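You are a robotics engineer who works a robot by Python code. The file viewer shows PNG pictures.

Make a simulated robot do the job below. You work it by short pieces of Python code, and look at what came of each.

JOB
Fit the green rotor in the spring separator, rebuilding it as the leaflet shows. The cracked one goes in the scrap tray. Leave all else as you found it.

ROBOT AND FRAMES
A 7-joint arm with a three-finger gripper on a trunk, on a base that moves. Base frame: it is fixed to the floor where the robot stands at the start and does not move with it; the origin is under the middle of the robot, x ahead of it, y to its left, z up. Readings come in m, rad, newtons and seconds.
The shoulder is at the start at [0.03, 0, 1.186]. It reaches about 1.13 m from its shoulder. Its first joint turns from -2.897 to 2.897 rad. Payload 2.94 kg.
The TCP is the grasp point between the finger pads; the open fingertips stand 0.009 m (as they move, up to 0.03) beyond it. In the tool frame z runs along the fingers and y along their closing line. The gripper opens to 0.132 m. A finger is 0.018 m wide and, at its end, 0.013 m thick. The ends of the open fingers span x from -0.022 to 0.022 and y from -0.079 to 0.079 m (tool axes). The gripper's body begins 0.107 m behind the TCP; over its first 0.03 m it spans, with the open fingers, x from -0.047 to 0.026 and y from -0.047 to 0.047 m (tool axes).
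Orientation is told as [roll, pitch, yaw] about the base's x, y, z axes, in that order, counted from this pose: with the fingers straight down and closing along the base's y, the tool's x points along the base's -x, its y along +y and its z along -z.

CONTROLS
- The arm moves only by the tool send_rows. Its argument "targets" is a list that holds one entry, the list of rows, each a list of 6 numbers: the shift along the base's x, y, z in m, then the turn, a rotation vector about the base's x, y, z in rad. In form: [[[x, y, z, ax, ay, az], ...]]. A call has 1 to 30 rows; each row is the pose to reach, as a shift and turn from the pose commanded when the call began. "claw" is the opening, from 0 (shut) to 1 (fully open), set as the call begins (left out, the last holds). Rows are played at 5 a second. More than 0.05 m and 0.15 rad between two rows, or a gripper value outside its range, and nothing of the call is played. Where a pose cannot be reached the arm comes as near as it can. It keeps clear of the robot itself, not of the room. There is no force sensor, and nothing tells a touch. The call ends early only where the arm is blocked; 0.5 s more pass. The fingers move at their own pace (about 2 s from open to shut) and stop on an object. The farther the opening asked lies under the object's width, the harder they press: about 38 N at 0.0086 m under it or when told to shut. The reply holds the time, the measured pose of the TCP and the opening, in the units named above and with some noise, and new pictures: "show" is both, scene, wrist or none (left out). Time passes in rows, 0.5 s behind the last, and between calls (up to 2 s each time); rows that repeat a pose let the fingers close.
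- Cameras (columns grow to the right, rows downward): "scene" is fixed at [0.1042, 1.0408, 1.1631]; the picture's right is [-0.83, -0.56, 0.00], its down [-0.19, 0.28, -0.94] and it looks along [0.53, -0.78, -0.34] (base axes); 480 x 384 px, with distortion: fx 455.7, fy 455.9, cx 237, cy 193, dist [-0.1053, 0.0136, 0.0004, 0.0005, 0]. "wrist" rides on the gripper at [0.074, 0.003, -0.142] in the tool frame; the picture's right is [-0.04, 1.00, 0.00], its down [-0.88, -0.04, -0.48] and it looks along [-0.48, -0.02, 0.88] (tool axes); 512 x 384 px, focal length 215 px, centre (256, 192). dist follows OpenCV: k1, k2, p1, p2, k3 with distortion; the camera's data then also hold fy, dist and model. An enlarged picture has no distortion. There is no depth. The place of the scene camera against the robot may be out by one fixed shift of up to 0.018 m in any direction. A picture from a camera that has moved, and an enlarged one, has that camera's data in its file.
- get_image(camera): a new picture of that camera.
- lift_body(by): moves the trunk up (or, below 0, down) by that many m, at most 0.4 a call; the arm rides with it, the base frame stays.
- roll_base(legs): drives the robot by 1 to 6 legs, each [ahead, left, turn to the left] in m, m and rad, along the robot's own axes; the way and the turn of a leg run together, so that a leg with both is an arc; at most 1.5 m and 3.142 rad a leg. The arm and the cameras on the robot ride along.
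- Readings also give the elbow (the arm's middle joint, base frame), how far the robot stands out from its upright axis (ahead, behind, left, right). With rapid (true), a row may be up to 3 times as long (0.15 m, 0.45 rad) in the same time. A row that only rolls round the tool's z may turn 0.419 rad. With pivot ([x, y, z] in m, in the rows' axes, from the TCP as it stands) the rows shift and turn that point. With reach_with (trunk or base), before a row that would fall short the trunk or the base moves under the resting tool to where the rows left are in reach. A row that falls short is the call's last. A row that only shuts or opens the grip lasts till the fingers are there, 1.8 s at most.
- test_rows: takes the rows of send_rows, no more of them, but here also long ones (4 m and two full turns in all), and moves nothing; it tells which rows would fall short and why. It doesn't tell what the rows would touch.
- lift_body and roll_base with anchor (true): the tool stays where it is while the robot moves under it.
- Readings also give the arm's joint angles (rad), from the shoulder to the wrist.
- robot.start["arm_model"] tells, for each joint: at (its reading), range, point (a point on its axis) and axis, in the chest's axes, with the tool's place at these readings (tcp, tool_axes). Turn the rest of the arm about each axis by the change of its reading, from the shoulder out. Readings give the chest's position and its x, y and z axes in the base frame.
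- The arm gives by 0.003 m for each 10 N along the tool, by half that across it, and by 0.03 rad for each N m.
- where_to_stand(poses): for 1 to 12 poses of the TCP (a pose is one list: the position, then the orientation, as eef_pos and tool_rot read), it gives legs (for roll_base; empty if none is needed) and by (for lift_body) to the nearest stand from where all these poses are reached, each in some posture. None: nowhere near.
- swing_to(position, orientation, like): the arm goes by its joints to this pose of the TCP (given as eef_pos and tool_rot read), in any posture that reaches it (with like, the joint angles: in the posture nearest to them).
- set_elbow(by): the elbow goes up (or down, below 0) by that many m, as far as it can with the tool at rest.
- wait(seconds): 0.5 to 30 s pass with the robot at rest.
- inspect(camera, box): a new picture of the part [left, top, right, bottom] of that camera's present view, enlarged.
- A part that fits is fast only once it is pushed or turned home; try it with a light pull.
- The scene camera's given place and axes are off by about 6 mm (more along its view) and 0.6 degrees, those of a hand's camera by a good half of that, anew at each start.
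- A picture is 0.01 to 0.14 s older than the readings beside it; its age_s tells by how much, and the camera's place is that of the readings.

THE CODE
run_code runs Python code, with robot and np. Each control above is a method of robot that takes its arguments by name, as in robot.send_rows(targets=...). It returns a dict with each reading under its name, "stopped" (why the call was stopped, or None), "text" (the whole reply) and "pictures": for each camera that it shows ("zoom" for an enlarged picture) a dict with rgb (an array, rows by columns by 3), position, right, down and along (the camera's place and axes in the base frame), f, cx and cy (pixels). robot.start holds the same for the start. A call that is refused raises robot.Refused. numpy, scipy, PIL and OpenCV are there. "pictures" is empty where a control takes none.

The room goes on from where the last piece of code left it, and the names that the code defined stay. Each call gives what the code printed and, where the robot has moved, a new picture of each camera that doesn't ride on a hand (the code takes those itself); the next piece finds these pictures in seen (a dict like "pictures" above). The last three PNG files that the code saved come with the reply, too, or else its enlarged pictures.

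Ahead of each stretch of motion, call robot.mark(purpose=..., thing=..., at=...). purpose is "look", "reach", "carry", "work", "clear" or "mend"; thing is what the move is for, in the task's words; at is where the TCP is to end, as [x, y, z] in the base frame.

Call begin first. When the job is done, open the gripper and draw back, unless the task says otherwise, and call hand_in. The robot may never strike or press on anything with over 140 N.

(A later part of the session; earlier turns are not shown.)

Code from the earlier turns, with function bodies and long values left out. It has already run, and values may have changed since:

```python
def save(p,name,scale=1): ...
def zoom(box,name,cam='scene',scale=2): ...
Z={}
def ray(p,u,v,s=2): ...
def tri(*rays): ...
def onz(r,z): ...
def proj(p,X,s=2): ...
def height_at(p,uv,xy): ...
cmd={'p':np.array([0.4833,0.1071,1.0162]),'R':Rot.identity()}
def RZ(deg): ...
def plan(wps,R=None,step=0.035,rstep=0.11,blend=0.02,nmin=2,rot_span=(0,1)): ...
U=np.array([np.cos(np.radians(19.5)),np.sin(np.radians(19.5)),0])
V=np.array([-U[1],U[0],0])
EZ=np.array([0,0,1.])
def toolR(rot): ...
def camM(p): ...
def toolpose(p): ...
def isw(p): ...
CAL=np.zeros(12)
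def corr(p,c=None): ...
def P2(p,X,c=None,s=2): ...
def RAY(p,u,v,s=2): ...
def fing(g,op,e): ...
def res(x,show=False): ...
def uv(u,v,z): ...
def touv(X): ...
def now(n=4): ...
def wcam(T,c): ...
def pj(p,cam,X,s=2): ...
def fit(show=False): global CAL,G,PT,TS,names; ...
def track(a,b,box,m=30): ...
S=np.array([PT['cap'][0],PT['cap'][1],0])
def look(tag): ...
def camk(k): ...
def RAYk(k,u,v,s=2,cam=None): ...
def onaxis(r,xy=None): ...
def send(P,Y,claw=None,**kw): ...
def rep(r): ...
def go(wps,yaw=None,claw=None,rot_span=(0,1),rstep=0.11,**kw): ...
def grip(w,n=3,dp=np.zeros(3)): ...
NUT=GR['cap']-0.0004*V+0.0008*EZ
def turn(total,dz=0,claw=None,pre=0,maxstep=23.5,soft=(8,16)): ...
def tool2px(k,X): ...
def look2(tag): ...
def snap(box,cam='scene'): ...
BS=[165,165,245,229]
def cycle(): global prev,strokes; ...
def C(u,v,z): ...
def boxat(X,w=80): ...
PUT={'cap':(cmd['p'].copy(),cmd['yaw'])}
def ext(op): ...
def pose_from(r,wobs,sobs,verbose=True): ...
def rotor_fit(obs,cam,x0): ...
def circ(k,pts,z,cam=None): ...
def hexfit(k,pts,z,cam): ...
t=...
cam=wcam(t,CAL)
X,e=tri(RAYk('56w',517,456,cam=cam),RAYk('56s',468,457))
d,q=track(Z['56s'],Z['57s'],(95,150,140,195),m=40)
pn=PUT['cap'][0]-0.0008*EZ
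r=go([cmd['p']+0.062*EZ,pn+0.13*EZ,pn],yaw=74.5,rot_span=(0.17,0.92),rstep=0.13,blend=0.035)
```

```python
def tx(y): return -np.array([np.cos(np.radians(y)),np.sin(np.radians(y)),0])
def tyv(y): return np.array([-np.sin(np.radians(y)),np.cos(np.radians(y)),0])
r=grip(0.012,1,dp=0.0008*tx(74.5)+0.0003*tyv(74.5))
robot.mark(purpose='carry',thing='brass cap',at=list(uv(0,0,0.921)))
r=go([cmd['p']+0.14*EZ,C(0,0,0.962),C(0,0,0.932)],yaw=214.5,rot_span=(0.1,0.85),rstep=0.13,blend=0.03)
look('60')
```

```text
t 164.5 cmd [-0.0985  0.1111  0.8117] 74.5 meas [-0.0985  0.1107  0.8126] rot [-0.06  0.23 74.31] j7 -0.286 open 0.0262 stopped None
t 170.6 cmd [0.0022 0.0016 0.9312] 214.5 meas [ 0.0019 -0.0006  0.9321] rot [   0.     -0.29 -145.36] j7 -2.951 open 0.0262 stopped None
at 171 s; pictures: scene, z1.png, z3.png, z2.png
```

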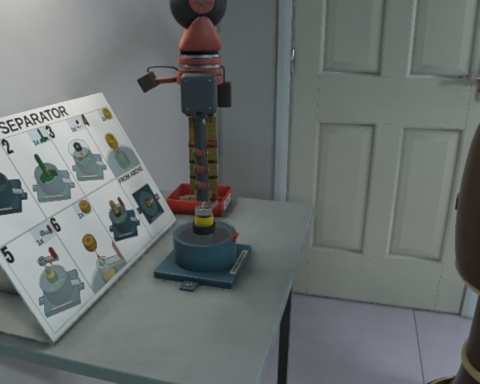

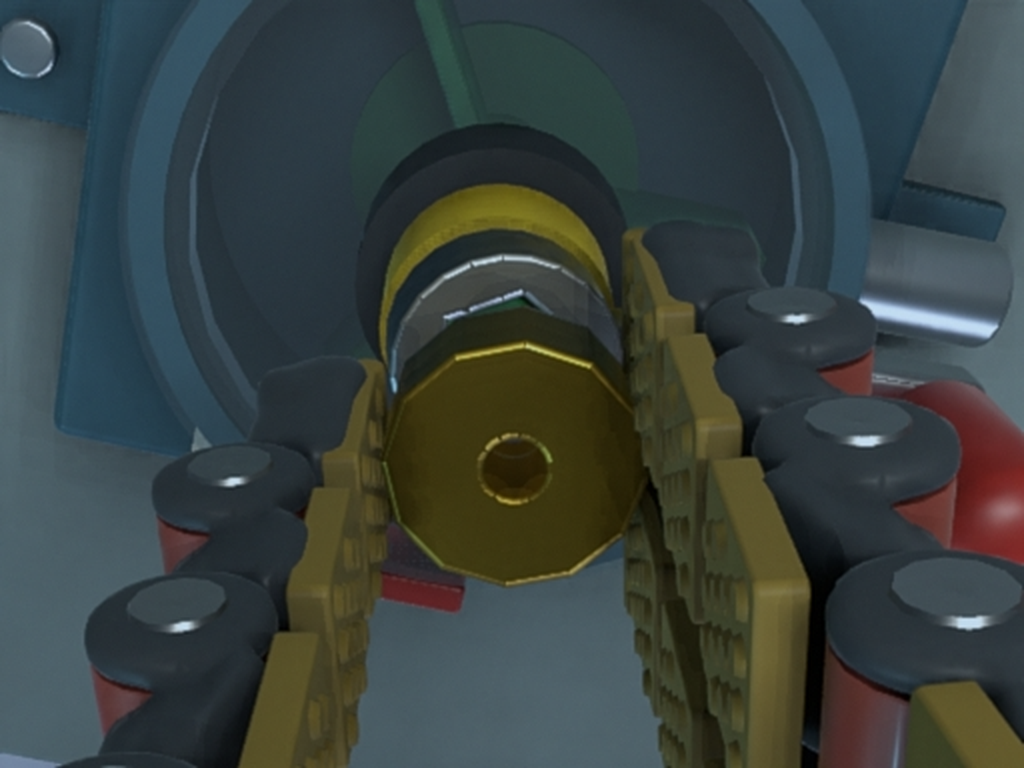

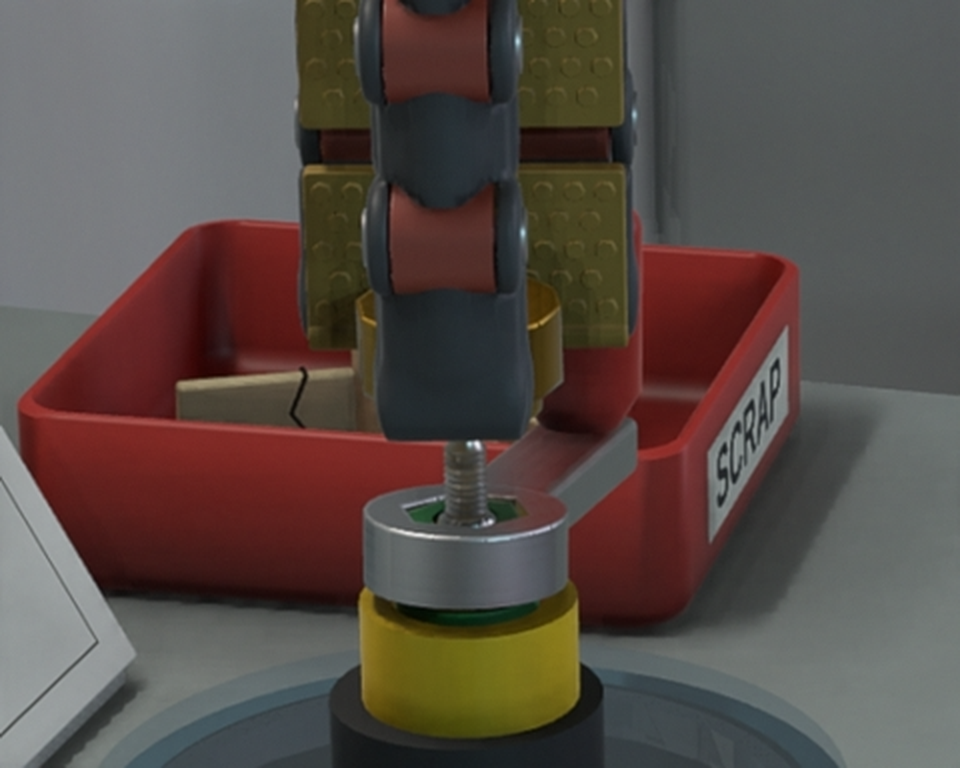

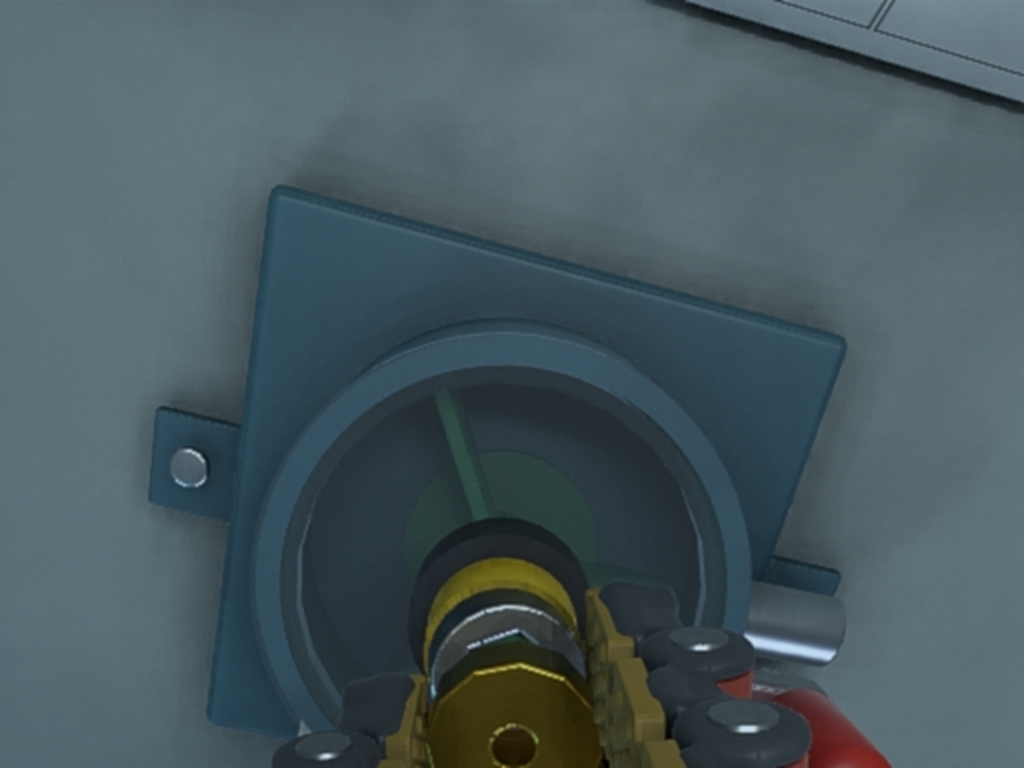

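```python
keep=cmd['p'].copy()
cmd['p']=C(0,0,0.9183); t8=pose_from(r,[('pBL','8p',265,178),('pBR','8p',865,335),('bolt','8p',174,472),('pFL','8p',199,738)],[]); cmd['p']=keep
n8=touv(onz(RAYk('8w',508,459,cam=wcam(t8,CAL)),t8[0][2]-0.0182)); print('ref nut',n8)
t=pose_from(r,[('pBL','60p',277,190),('pBR','60p',843,343),('bolt','60p',188,467),('pFL','60p',210,720)],[])
n=touv(onz(RAYk('60w',514,469,cam=wcam(t,CAL)),t[0][2]-0.0186)); print('nut',n,'diff mm',(n-n8)*1000)
print('scene: nut centre px',(356+562)/2,'axis px',P2(Z['60s'],PT['stud']+0.019*EZ), 'ref', (363+566)/2, P2(Z['8s'],PT['stud']+0.005*EZ))
print('scene right in uv',touv(S+Z['60s']['right']))
```

```text
true uvz [-0.0034 -0.0004  0.9173] rpy [   0.11    0.03 -145.84] res [-2.  -1.3  0.2  2.5  1.8 -0.2  0.3 -0.9]
ref nut [-0.0015  0.      0.8991]
true uvz [-0.0011 -0.0006  0.932 ] rpy [   0.06    0.01 -145.56] res [-1.6 -1.  -0.   1.1  1.9 -0.   0.  -0. ]
nut [-0.0004 -0.0011  0.9134] diff mm [ 1.0813 -1.117  14.378 ]
scene: nut centre px 459.0 axis px [461.5119 305.1118] ref 464.5 [463.8797 403.1497]
scene right in uv [-0.9668 -0.2556  0.    ]
at 171 s; pictures: none, as the robot has not moved
```

```python
p=cmd['p']-0.0007*U+0.0009*V
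r=send([p-0.0005*EZ,p-0.0015*EZ,p-0.003*EZ,p-0.005*EZ,p-0.007*EZ],[cmd['yaw']]*5)
Z['61s']=snap(BS)
def drop(a,b,box):
    d,q=track(a,b,box,m=45); return d[1]*0.287,d[0]*0.27,q
print('nut',drop(Z['60s'],Z['61s'],(266,142,283,180)),'thumb',drop(Z['60s'],Z['61s'],(182,85,266,150)))
if drop(Z['60s'],Z['61s'],(182,85,266,150))[0]>5.8:
    r=go([cmd['p']-0.005*EZ],step=0.003)
look2('62')
print('nut',drop(Z['60s'],Z['62s'],(266,142,283,180)),'thumb',drop(Z['60s'],Z['62s'],(182,85,266,150)))
```

```text
t 171.9 cmd [0.0015 0.0025 0.9242] 214.5 meas [0.     0.0013 0.9252] rot [   0.11   -0.17 -145.36] j7 -2.948 open 0.0262 stopped None
nut (np.float64(7.371693354696035), np.float64(0.5652578513324261), np.float32(0.94128984)) thumb (np.float64(7.573018919050693), np.float64(0.7301210287213326), np.float32(0.95864314))
t 172.8 cmd [0.0015 0.0025 0.9192] 214.5 meas [0.0005 0.0001 0.9214] rot [   0.     -0.17 -145.36] j7 -2.948 open 0.0262 stopped None
nut (np.float64(11.58866867813468), np.float64(0.6589204412698746), np.float32(0.9338408)) thumb (np.float64(11.764049477742052), np.float64(0.7837175575643779), np.float32(0.97125214))
at 173 s; pictures: scene, z1.png, z3.png
```

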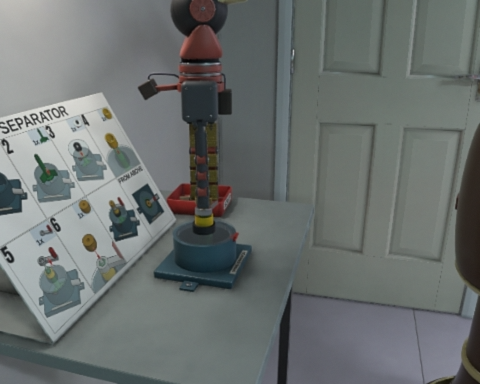

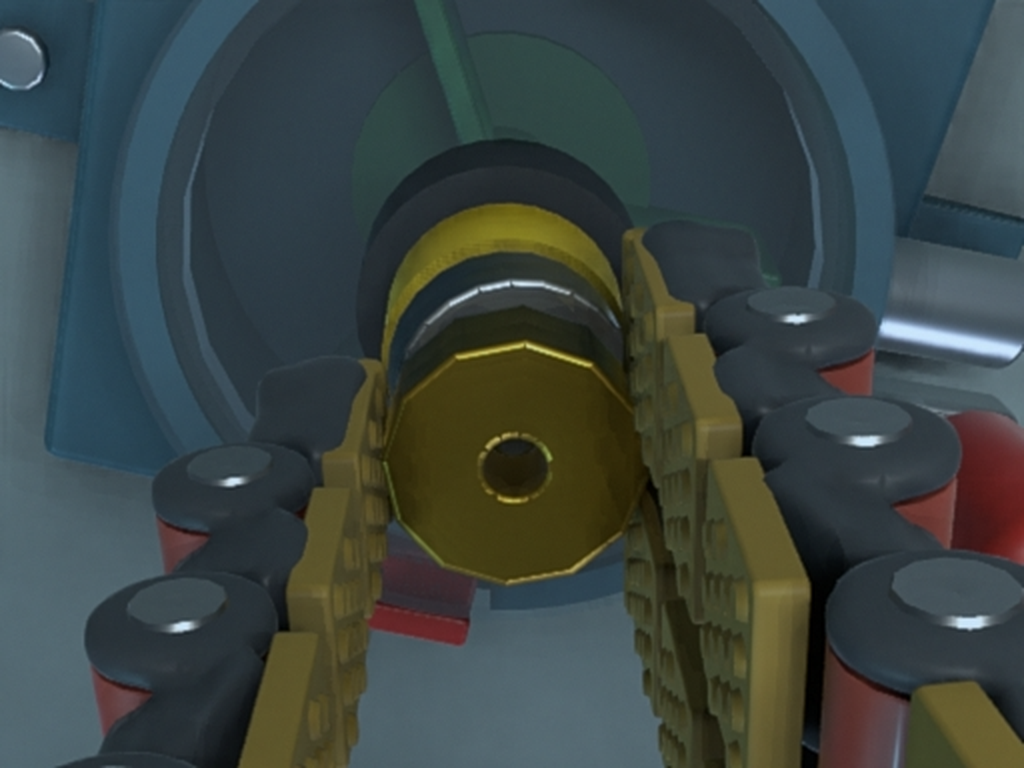

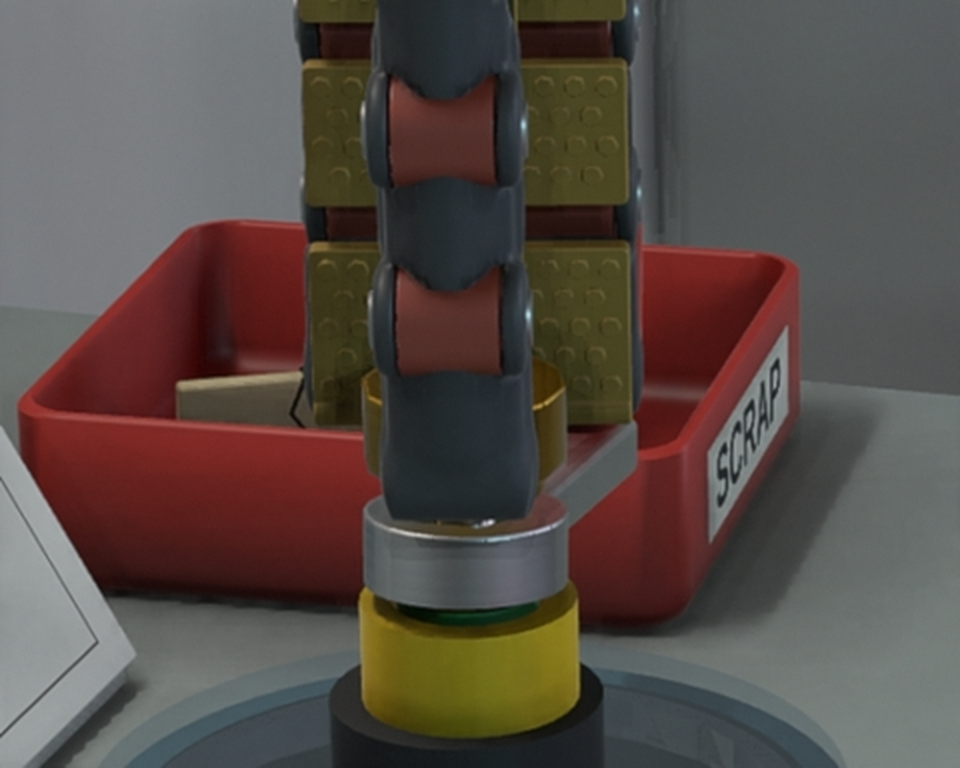

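```python
robot.mark(purpose='work',thing='brass cap',at=list(uv(0,0,0.9175)))
r=turn(-330,dz=-0.0015)
look2('63')
NB=(178,186,222,262)
def nutrise(z):
    d,q=track(Z['6s'],z,(180,195,228,250),m=25); return round(float(-d[1]*0.287),2),round(float(q),2)
print('9',nutrise(Z['9s']),'now',nutrise(Z['63s']))
```

```text
t 176.5 cmd [0.0015 0.0025 0.9177] -115.5 meas [-0.0006  0.001   0.9217] rot [  -0.06   -0.4  -115.62] j7 2.815 open 0.0262 stopped None
9 (0.86, 0.91) now (3.11, 0.84)
at 176 s; pictures: scene, z1.png, z3.png
```

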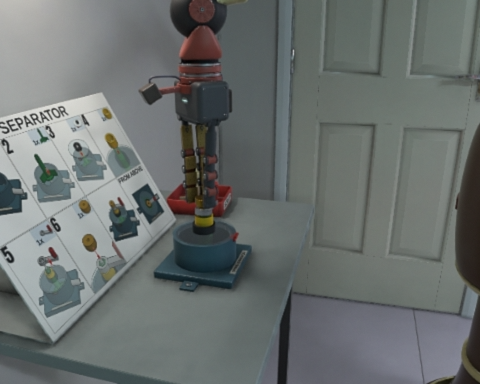

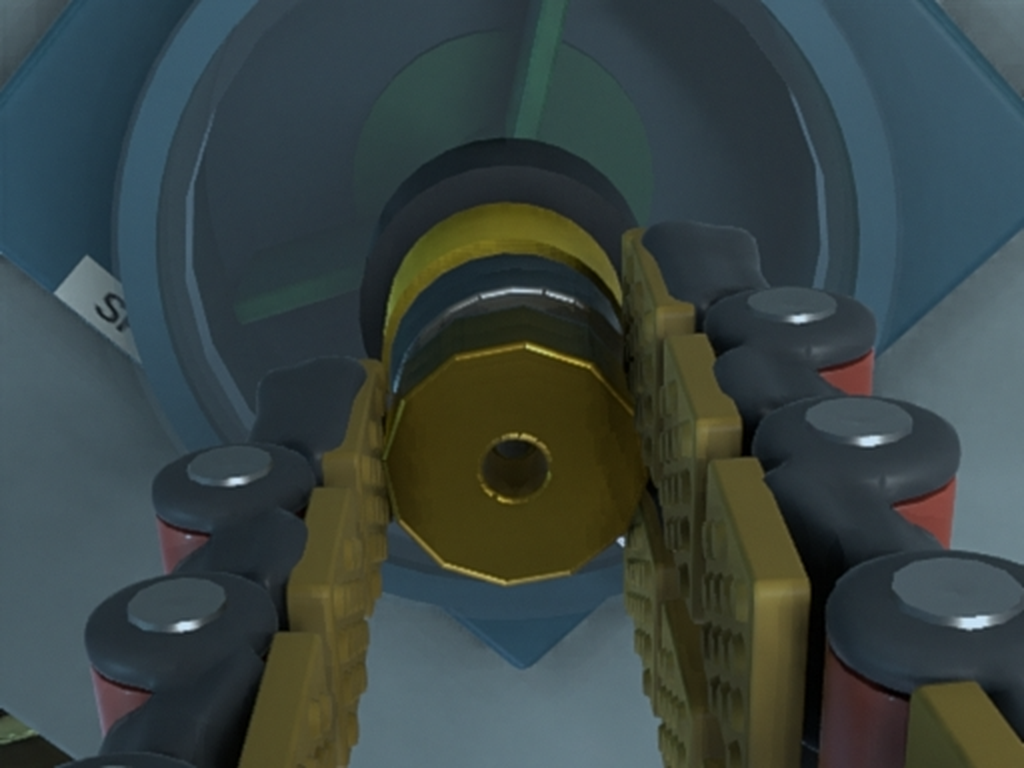

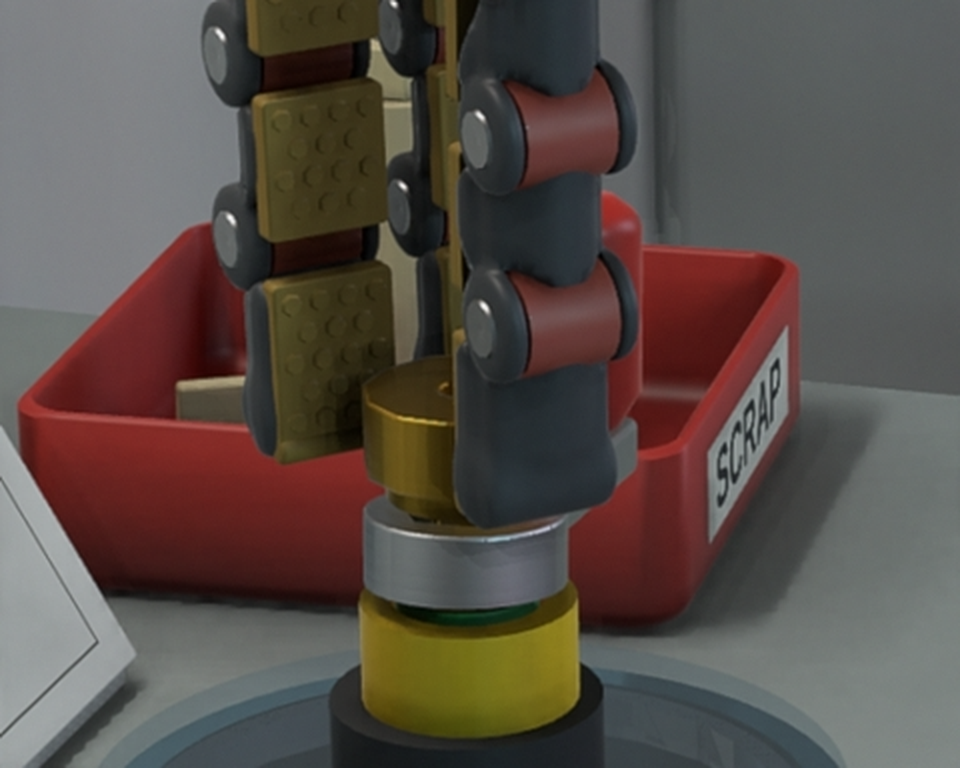

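```python
def turn(total,dz=0,claw=None,pre=0,maxstep=23.5,soft=(8,16),dxy=np.zeros(3)):
    sg=np.sign(total); T=abs(total)
    mid=T-sum(soft)-12; n=int(np.ceil(mid/maxstep))
    steps=list(soft)+[mid/n]*n+[12]
    a=np.r_[[0]*pre,np.cumsum(steps)]
    P=[cmd['p']+(dz*EZ+dxy)*x/T for x in a]; Y=[cmd['yaw']+sg*x for x in a]
    return send(P,Y,claw)
h=3.11
for i in range(2):
    zt_=0.9165+h/1000
    dxy=(NUT-cmd['p'])*[1,1,0]*0.7
    r=turn(330,dz=zt_-cmd['p'][2],claw=0.036,pre=1,soft=(14,),dxy=dxy)
    if r['stopped']: break
    r=turn(-330,dz=-0.0013,claw=0.012,pre=1)
    z=snap(BS); h2,q=nutrise(z); print('height above seat',h2,q)
    ok=0.6<h-h2<1.3; h=h2
    if r['stopped'] or not ok: break
look2('64')
```

```text
t 180.7 cmd [0.0022 0.0021 0.9196] 214.5 meas [0.     0.0007 0.9216] rot [  -0.06   -0.29 -145.42] j7 -2.955 open 0.0358 stopped None
t 185.2 cmd [0.0022 0.0021 0.9183] -115.5 meas [0.0015 0.0004 0.9208] rot [  -0.17    0.   -115.68] j7 2.812 open 0.026 stopped None
height above seat 2.22 0.79
t 189.2 cmd [0.0024 0.002  0.9187] 214.5 meas [0.0003 0.0016 0.9198] rot [   0.23   -0.11 -145.36] j7 -2.946 open 0.0361 stopped None
t 193.7 cmd [0.0024 0.002  0.9174] -115.5 meas [0.0014 0.0009 0.9185] rot [  -0.11   -0.06 -115.62] j7 2.812 open 0.0262 stopped None
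height above seat 1.22 0.77
at 194 s; pictures: scene, z1.png, z3.png
```

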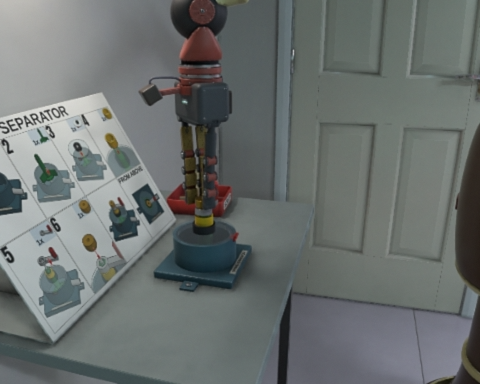

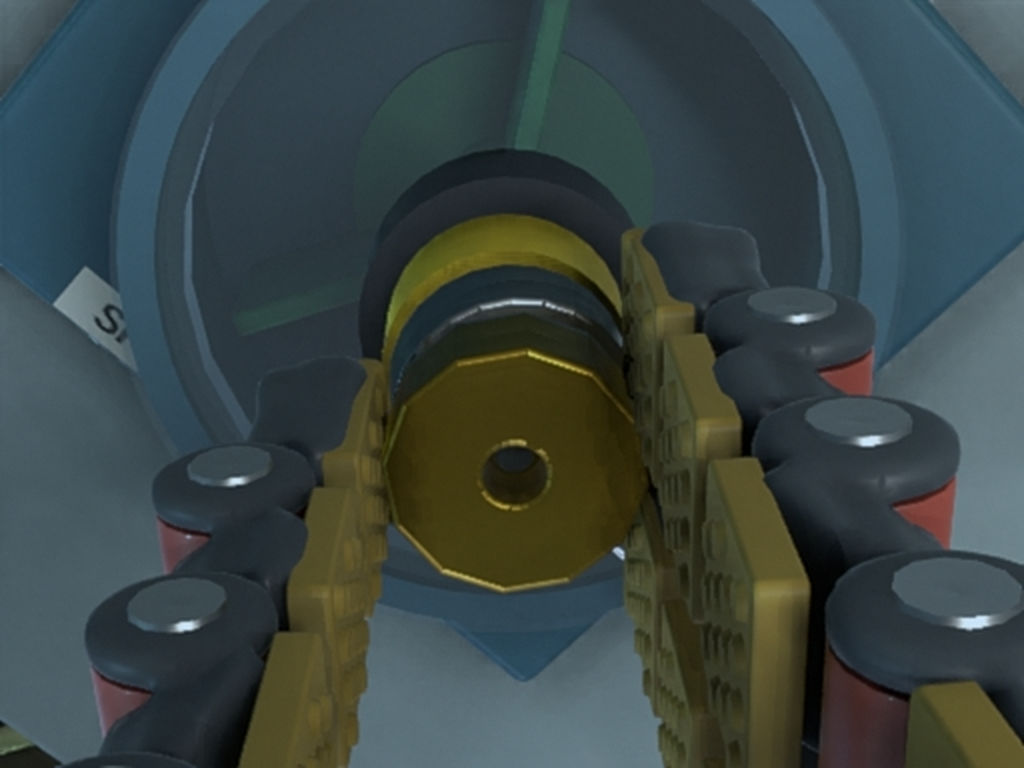

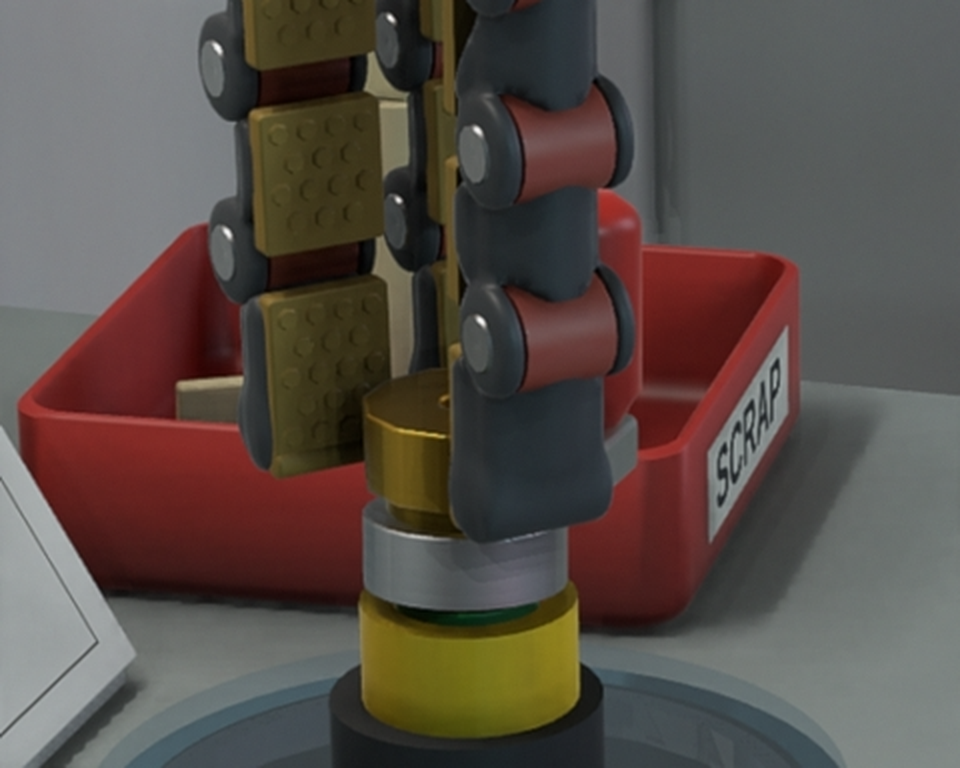

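```python
r=turn(330,dz=0.9165+h/1000-cmd['p'][2],claw=0.036,pre=1,soft=(14,))
r=turn(-330,dz=-0.0012,claw=0.012,pre=1)
look2('65'); h,q=nutrise(Z['65s']); print(h,q)
```

```text
t 198.1 cmd [0.0024 0.002  0.9177] 214.5 meas [0.0014 0.0011 0.9189] rot [  -0.23   -0.29 -145.59] j7 -2.95 open 0.036 stopped None
t 202.8 cmd [0.0024 0.002  0.9165] -115.5 meas [0.0012 0.0006 0.9181] rot [  -0.23   -0.17 -115.79] j7 2.812 open 0.0259 stopped None
0.32 0.81
at 203 s; pictures: scene, z1.png, z3.png
```

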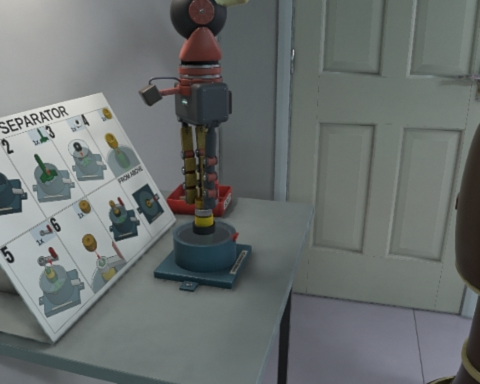

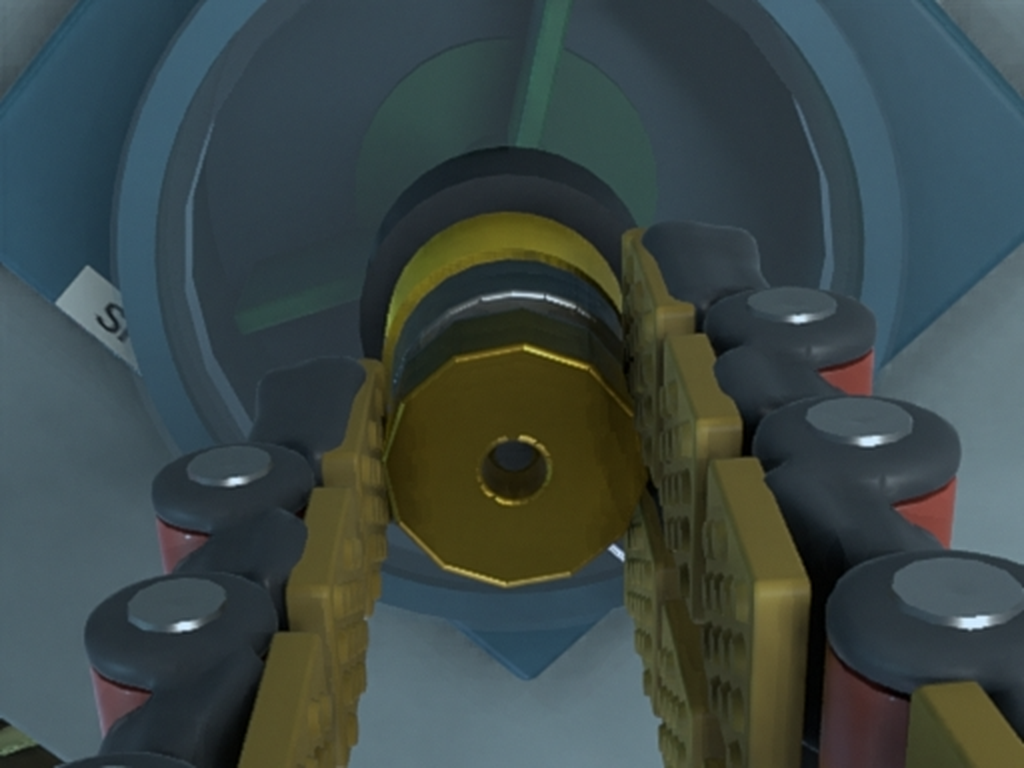

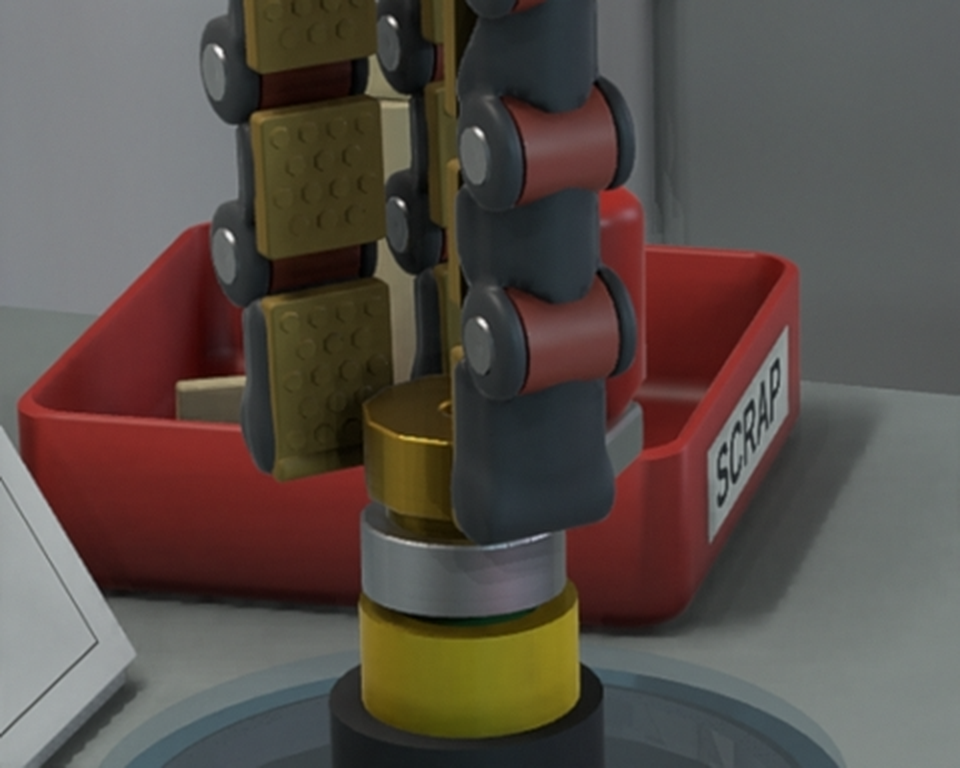

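```python
r=turn(210,dz=0.9166-cmd['p'][2],claw=0.036,pre=1,soft=(14,))
r=turn(-135,dz=-0.0005,claw=0.012,pre=1,maxstep=20)
look2('66')
```

```text
t 205.8 cmd [0.0024 0.002  0.9166] 94.5 meas [0.0004 0.0006 0.9172] rot [-0.06  0.   94.71] j7 -0.855 open 0.0361 stopped None
t 208.6 cmd [0.0024 0.002  0.9161] -40.5 meas [0.0001 0.0012 0.9168] rot [ -0.06   0.11 -39.99] j7 1.492 open 0.0256 stopped None
at 209 s; pictures: scene, z1.png, z3.png
```

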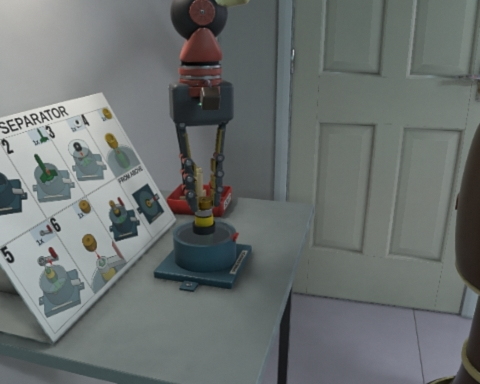

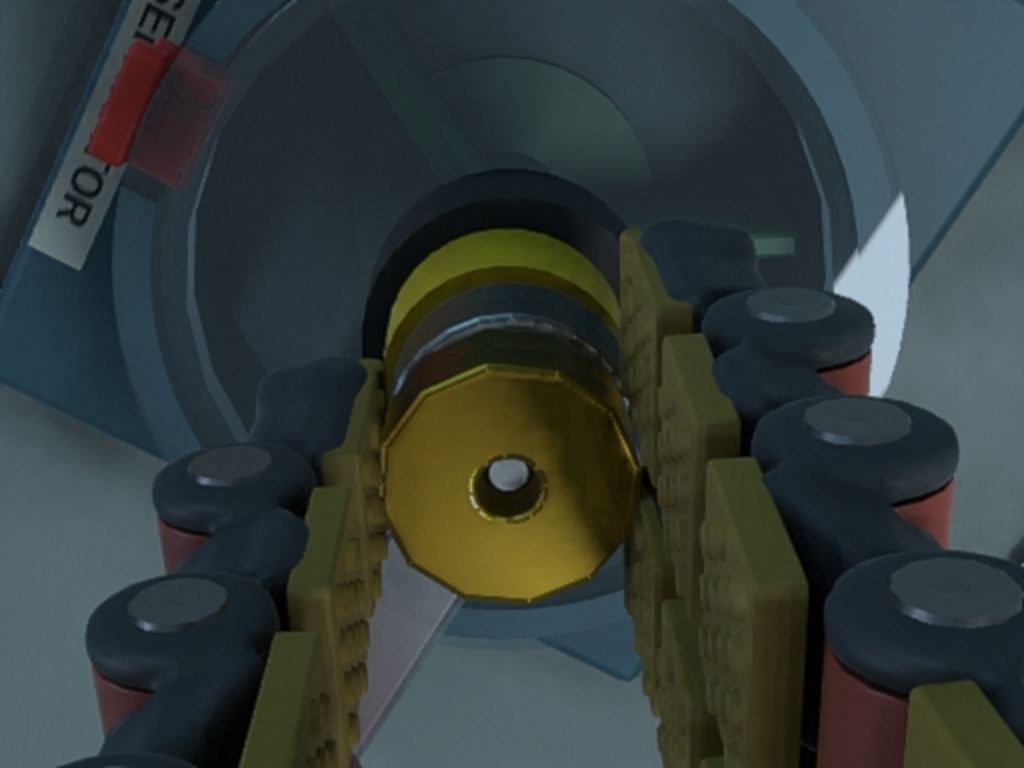

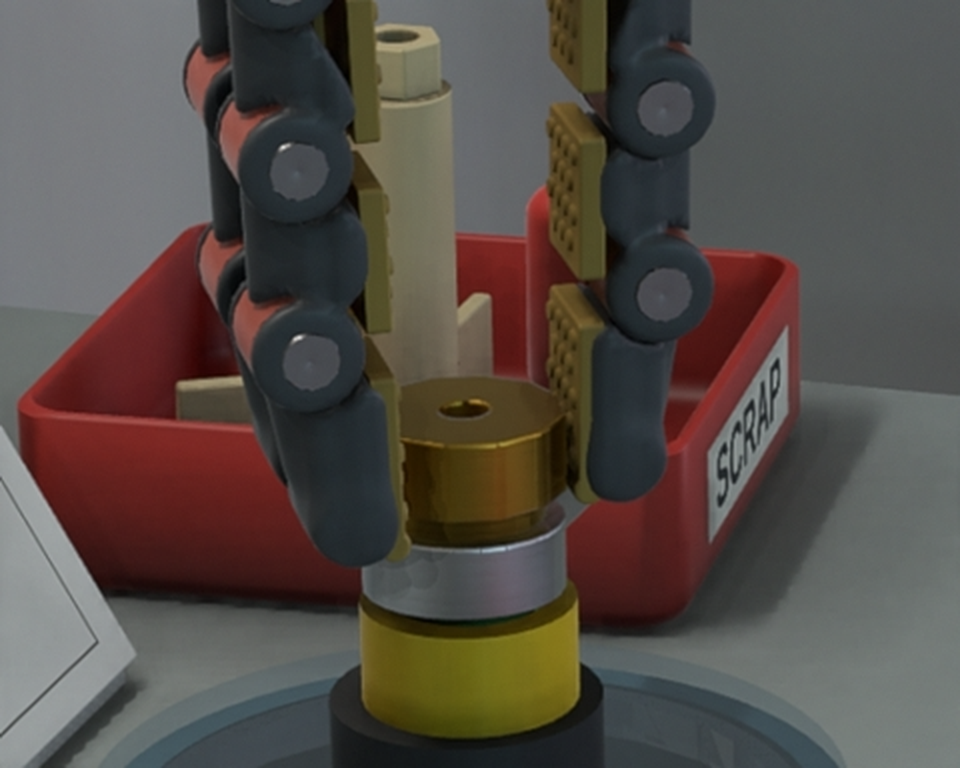

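```python
y=cmd['yaw']
r=send([cmd['p']]*4,[y-6,y-15,y-24,y-30])
look2('67')
def nutang(k,yaw,pts):
    cam=wcam((np.zeros(3),np.eye(3)),CAL); out=[]
    P=np.array([onz(RAYk(k,*p,cam=cam),0.018)[:2] for p in pts]); c=P.mean(0)
    a=np.degrees(np.arctan2(P[:,1]-c[1],-(P[:,0]-c[0])))+yaw
    return np.degrees(np.angle(np.mean(np.exp(1j*np.radians(a*12)))))/12
print(nutang('66w',-40.0,[(486,365),(556,369),(527,601),(455,596)]))
```

```text
t 209.8 cmd [0.0024 0.002  0.9161] -70.5 meas [0.0003 0.0002 0.9167] rot [  0.    -0.11 -70.02] j7 2.019 open 0.026 stopped None
-3.6927001925323792
at 210 s; pictures: scene, z1.png, z3.png
```

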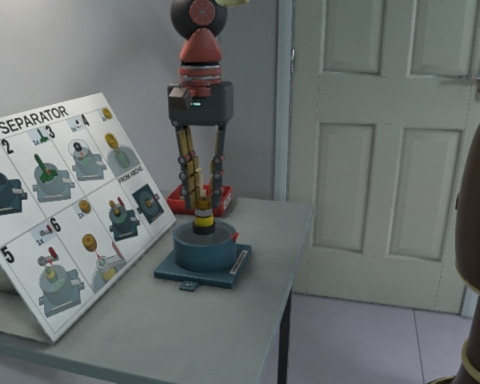

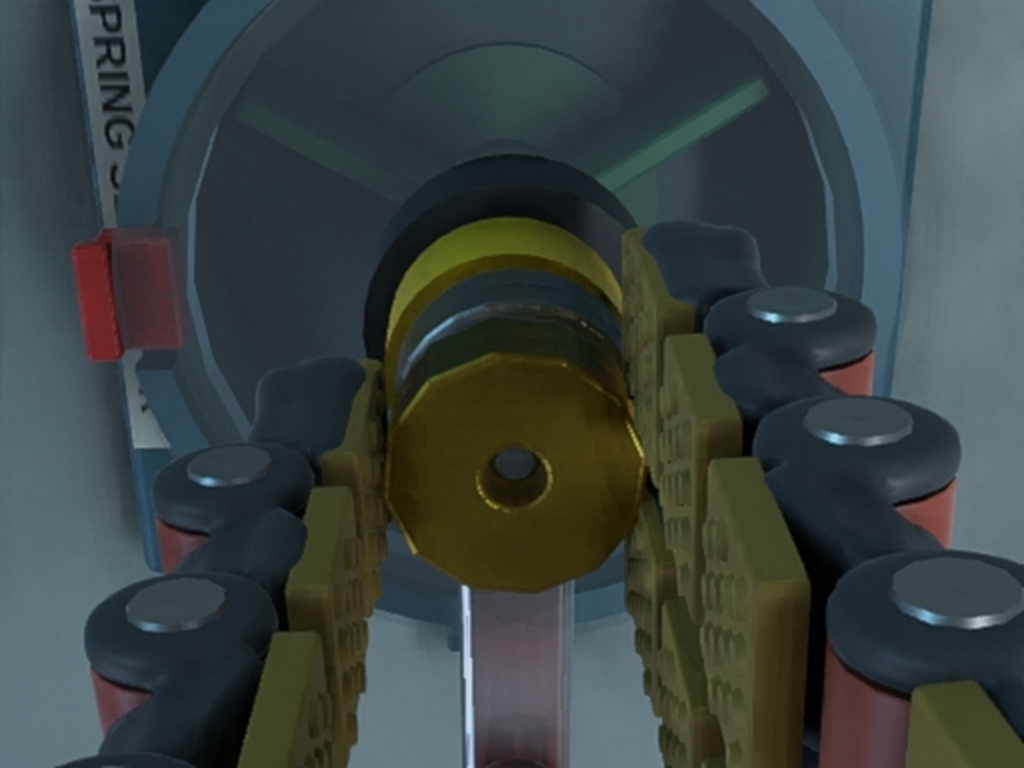

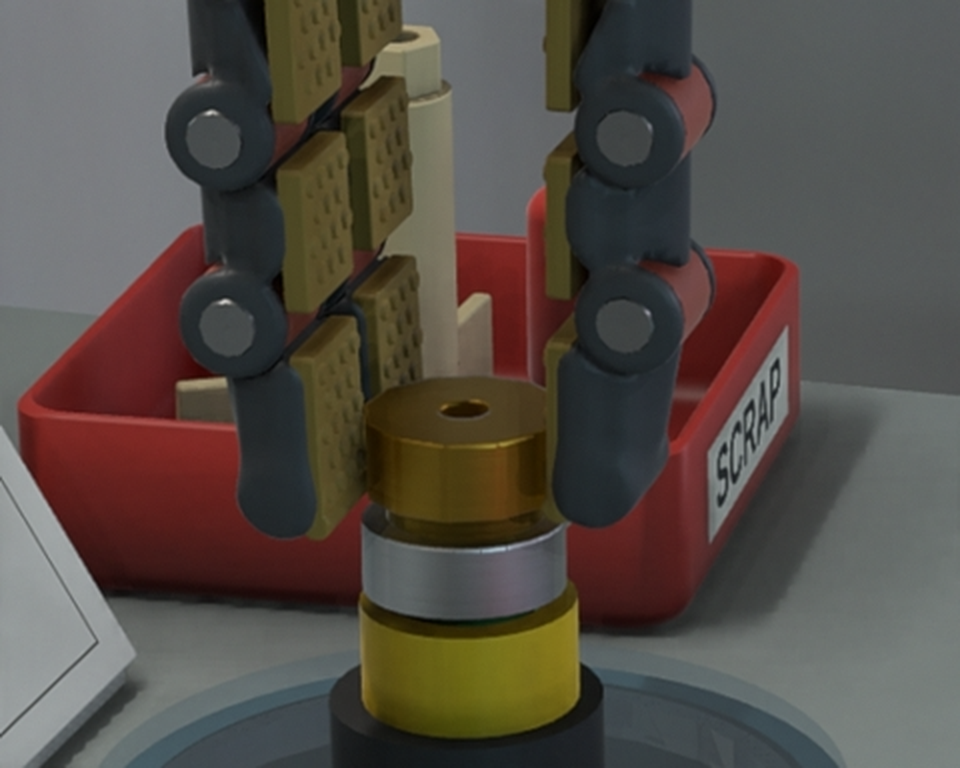

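```python
for k in ['2','3','4','5','7','66','67']:
    kk='s2' if k=='2' else k+'s'
    d,q=track(Z['4s'],Z[kk],(212,194,254,232),m=8); d0,q0=track(Z['4s'],Z[kk],(175,325,290,378),m=8)
    print(k,'nut down mm',round(d[1]*0.287,3),round(float(q),2),'ref',d0.round(2))
print(nutang('67w',-70.0,[(497,353),(566,363),(531,592),(460,584)]),'start',nutang('4w',-70.5,[(513,351),(579,369),(518,594),(451,578)]))
```

```text
2 nut down mm 0.018 0.92 ref [-0.11  0.  ]
3 nut down mm 0.011 0.91 ref [0.01 0.  ]
4 nut down mm 0.0 1.0 ref [-0.1  0. ]
5 nut down mm 0.028 0.92 ref [-0.06  0.  ]
7 nut down mm -0.181 0.65 ref [-0.02  0.  ]
66 nut down mm -0.001 0.77 ref [-0.18  0.61]
67 nut down mm 0.002 0.97 ref [-0.21  0.62]
-5.164996021974949 start -11.585527465974339
at 210 s; pictures: none, as the robot has not moved
```

```python
r=send([cmd['p']+0.0015*EZ,cmd['p']+0.003*EZ],[cmd['yaw']]*2)
z=snap(BS); d,q=track(Z['67s'],z,(212,194,254,232),m=14); print('nut moved mm',-d[1]*0.287,q)
if abs(d[1]*0.287)<0.3:
    robot.mark(purpose='clear',thing='spring separator',at=list(uv(-0.04,0,1.04)))
    r=grip(0.05,1)
    r=go([cmd['p']+0.07*EZ,C(-0.04,0,1.04)],claw=0.09,blend=0.04)
zoom([165,175,255,247],'z1.png')
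zoom([130,150,330,310],'z2.png')
zoom([190,60,370,195],'z3.png','wrist')
```

```text
t 210.3 cmd [0.0024 0.002  0.9191] -70.5 meas [0.0003 0.0003 0.9167] rot [ -0.06  -0.23 -70.24] j7 2.025 open 0.026 stopped None
nut moved mm 0.005184504235163331 0.9961847
t 211.3 cmd [0.0024 0.002  0.9191] -70.5 meas [0.0008 0.0023 0.9204] rot [ -0.17  -0.23 -70.24] j7 2.025 open 0.0502 stopped None
t 212.8 cmd [-0.0378  0.0016  1.0392] -70.5 meas [-0.0386  0.0002  1.0408] rot [ -0.17  -0.23 -70.24] j7 2.049 open 0.09 stopped None
at 213 s; pictures: scene, z1.png, z2.png, z3.png
```

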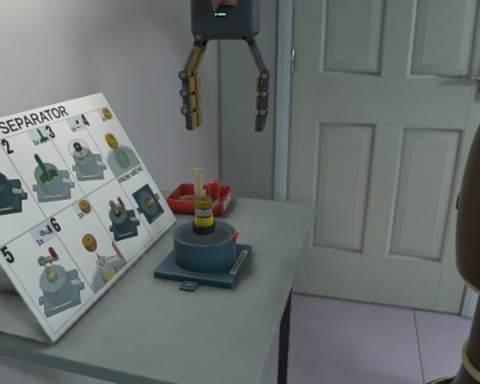

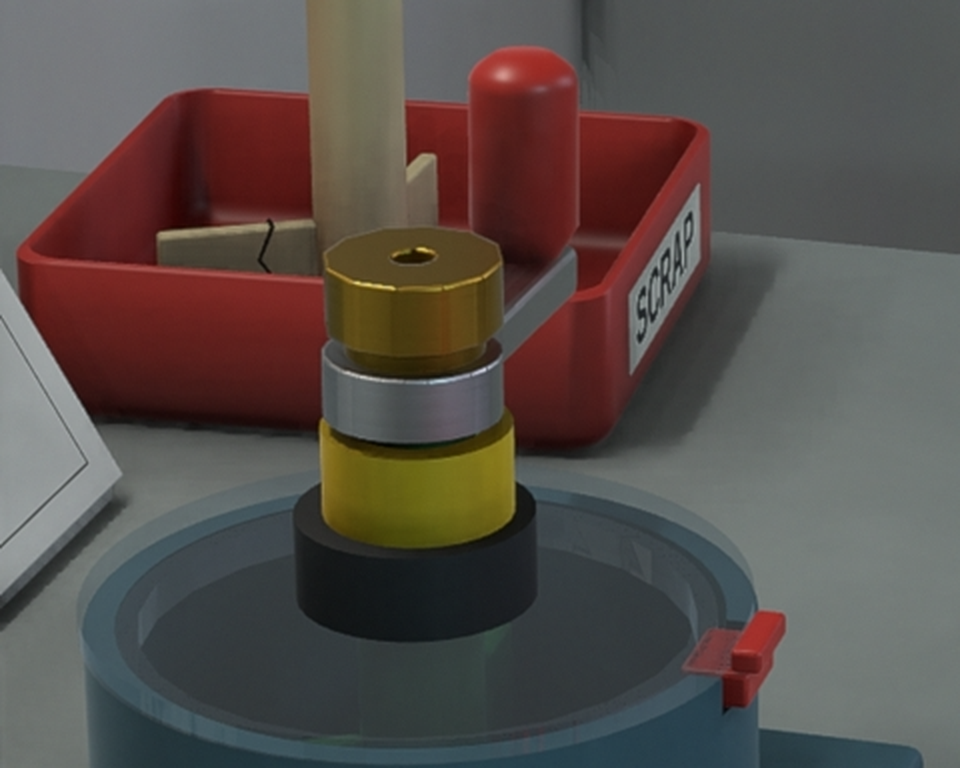

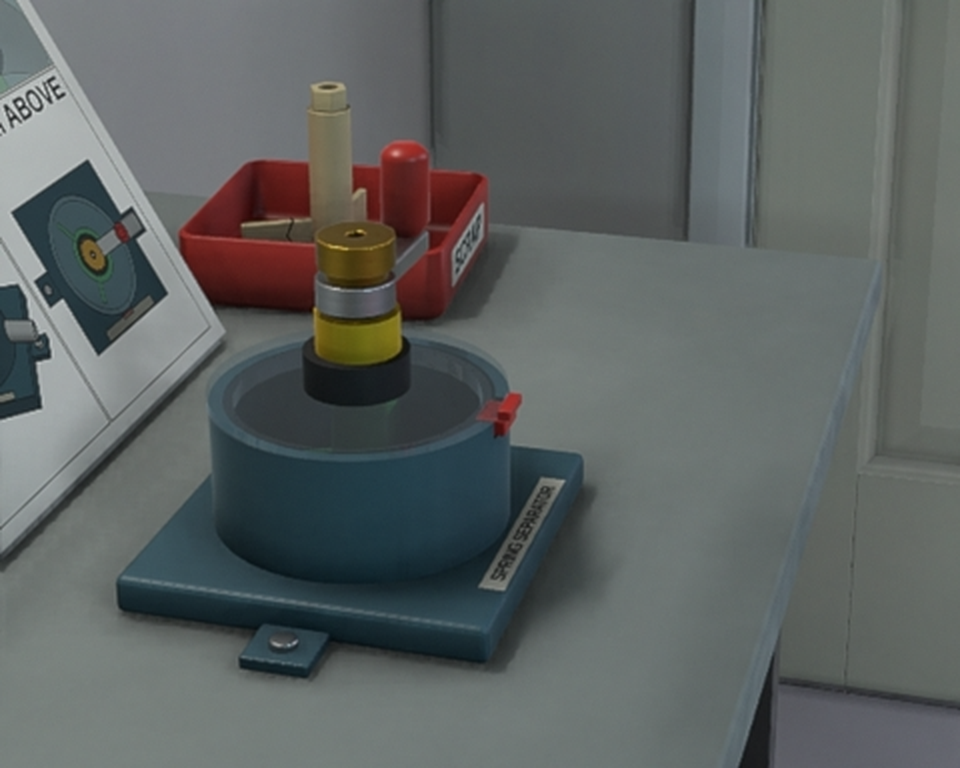

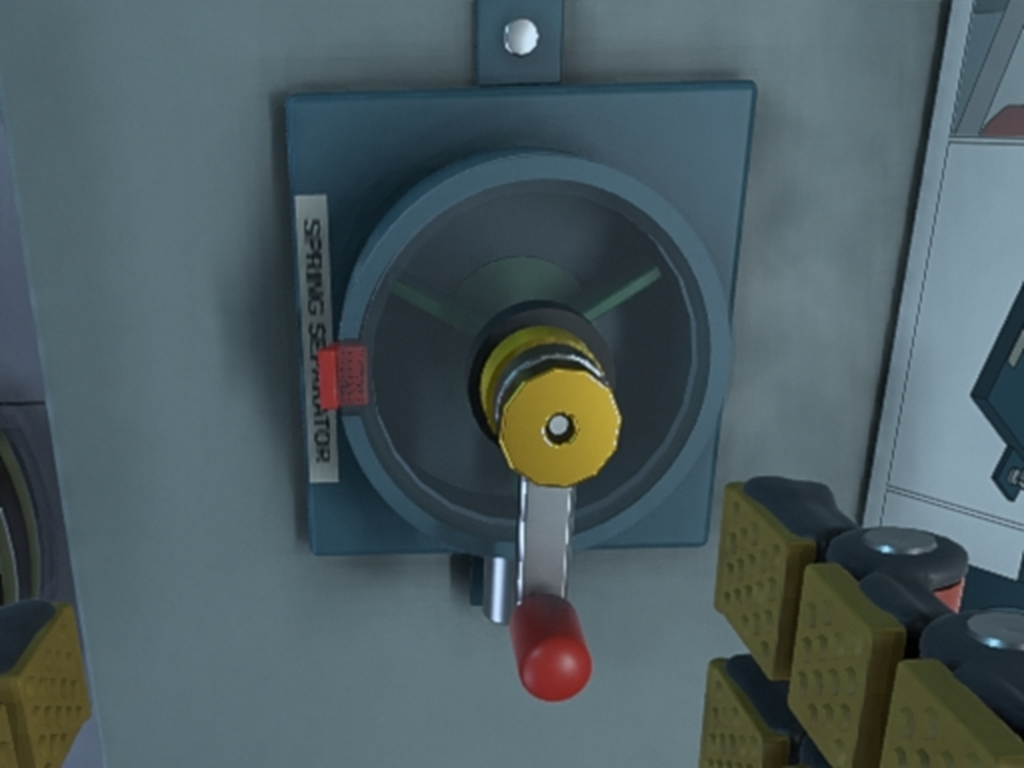

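Request:
hand_in()

```text
Handed in.
```

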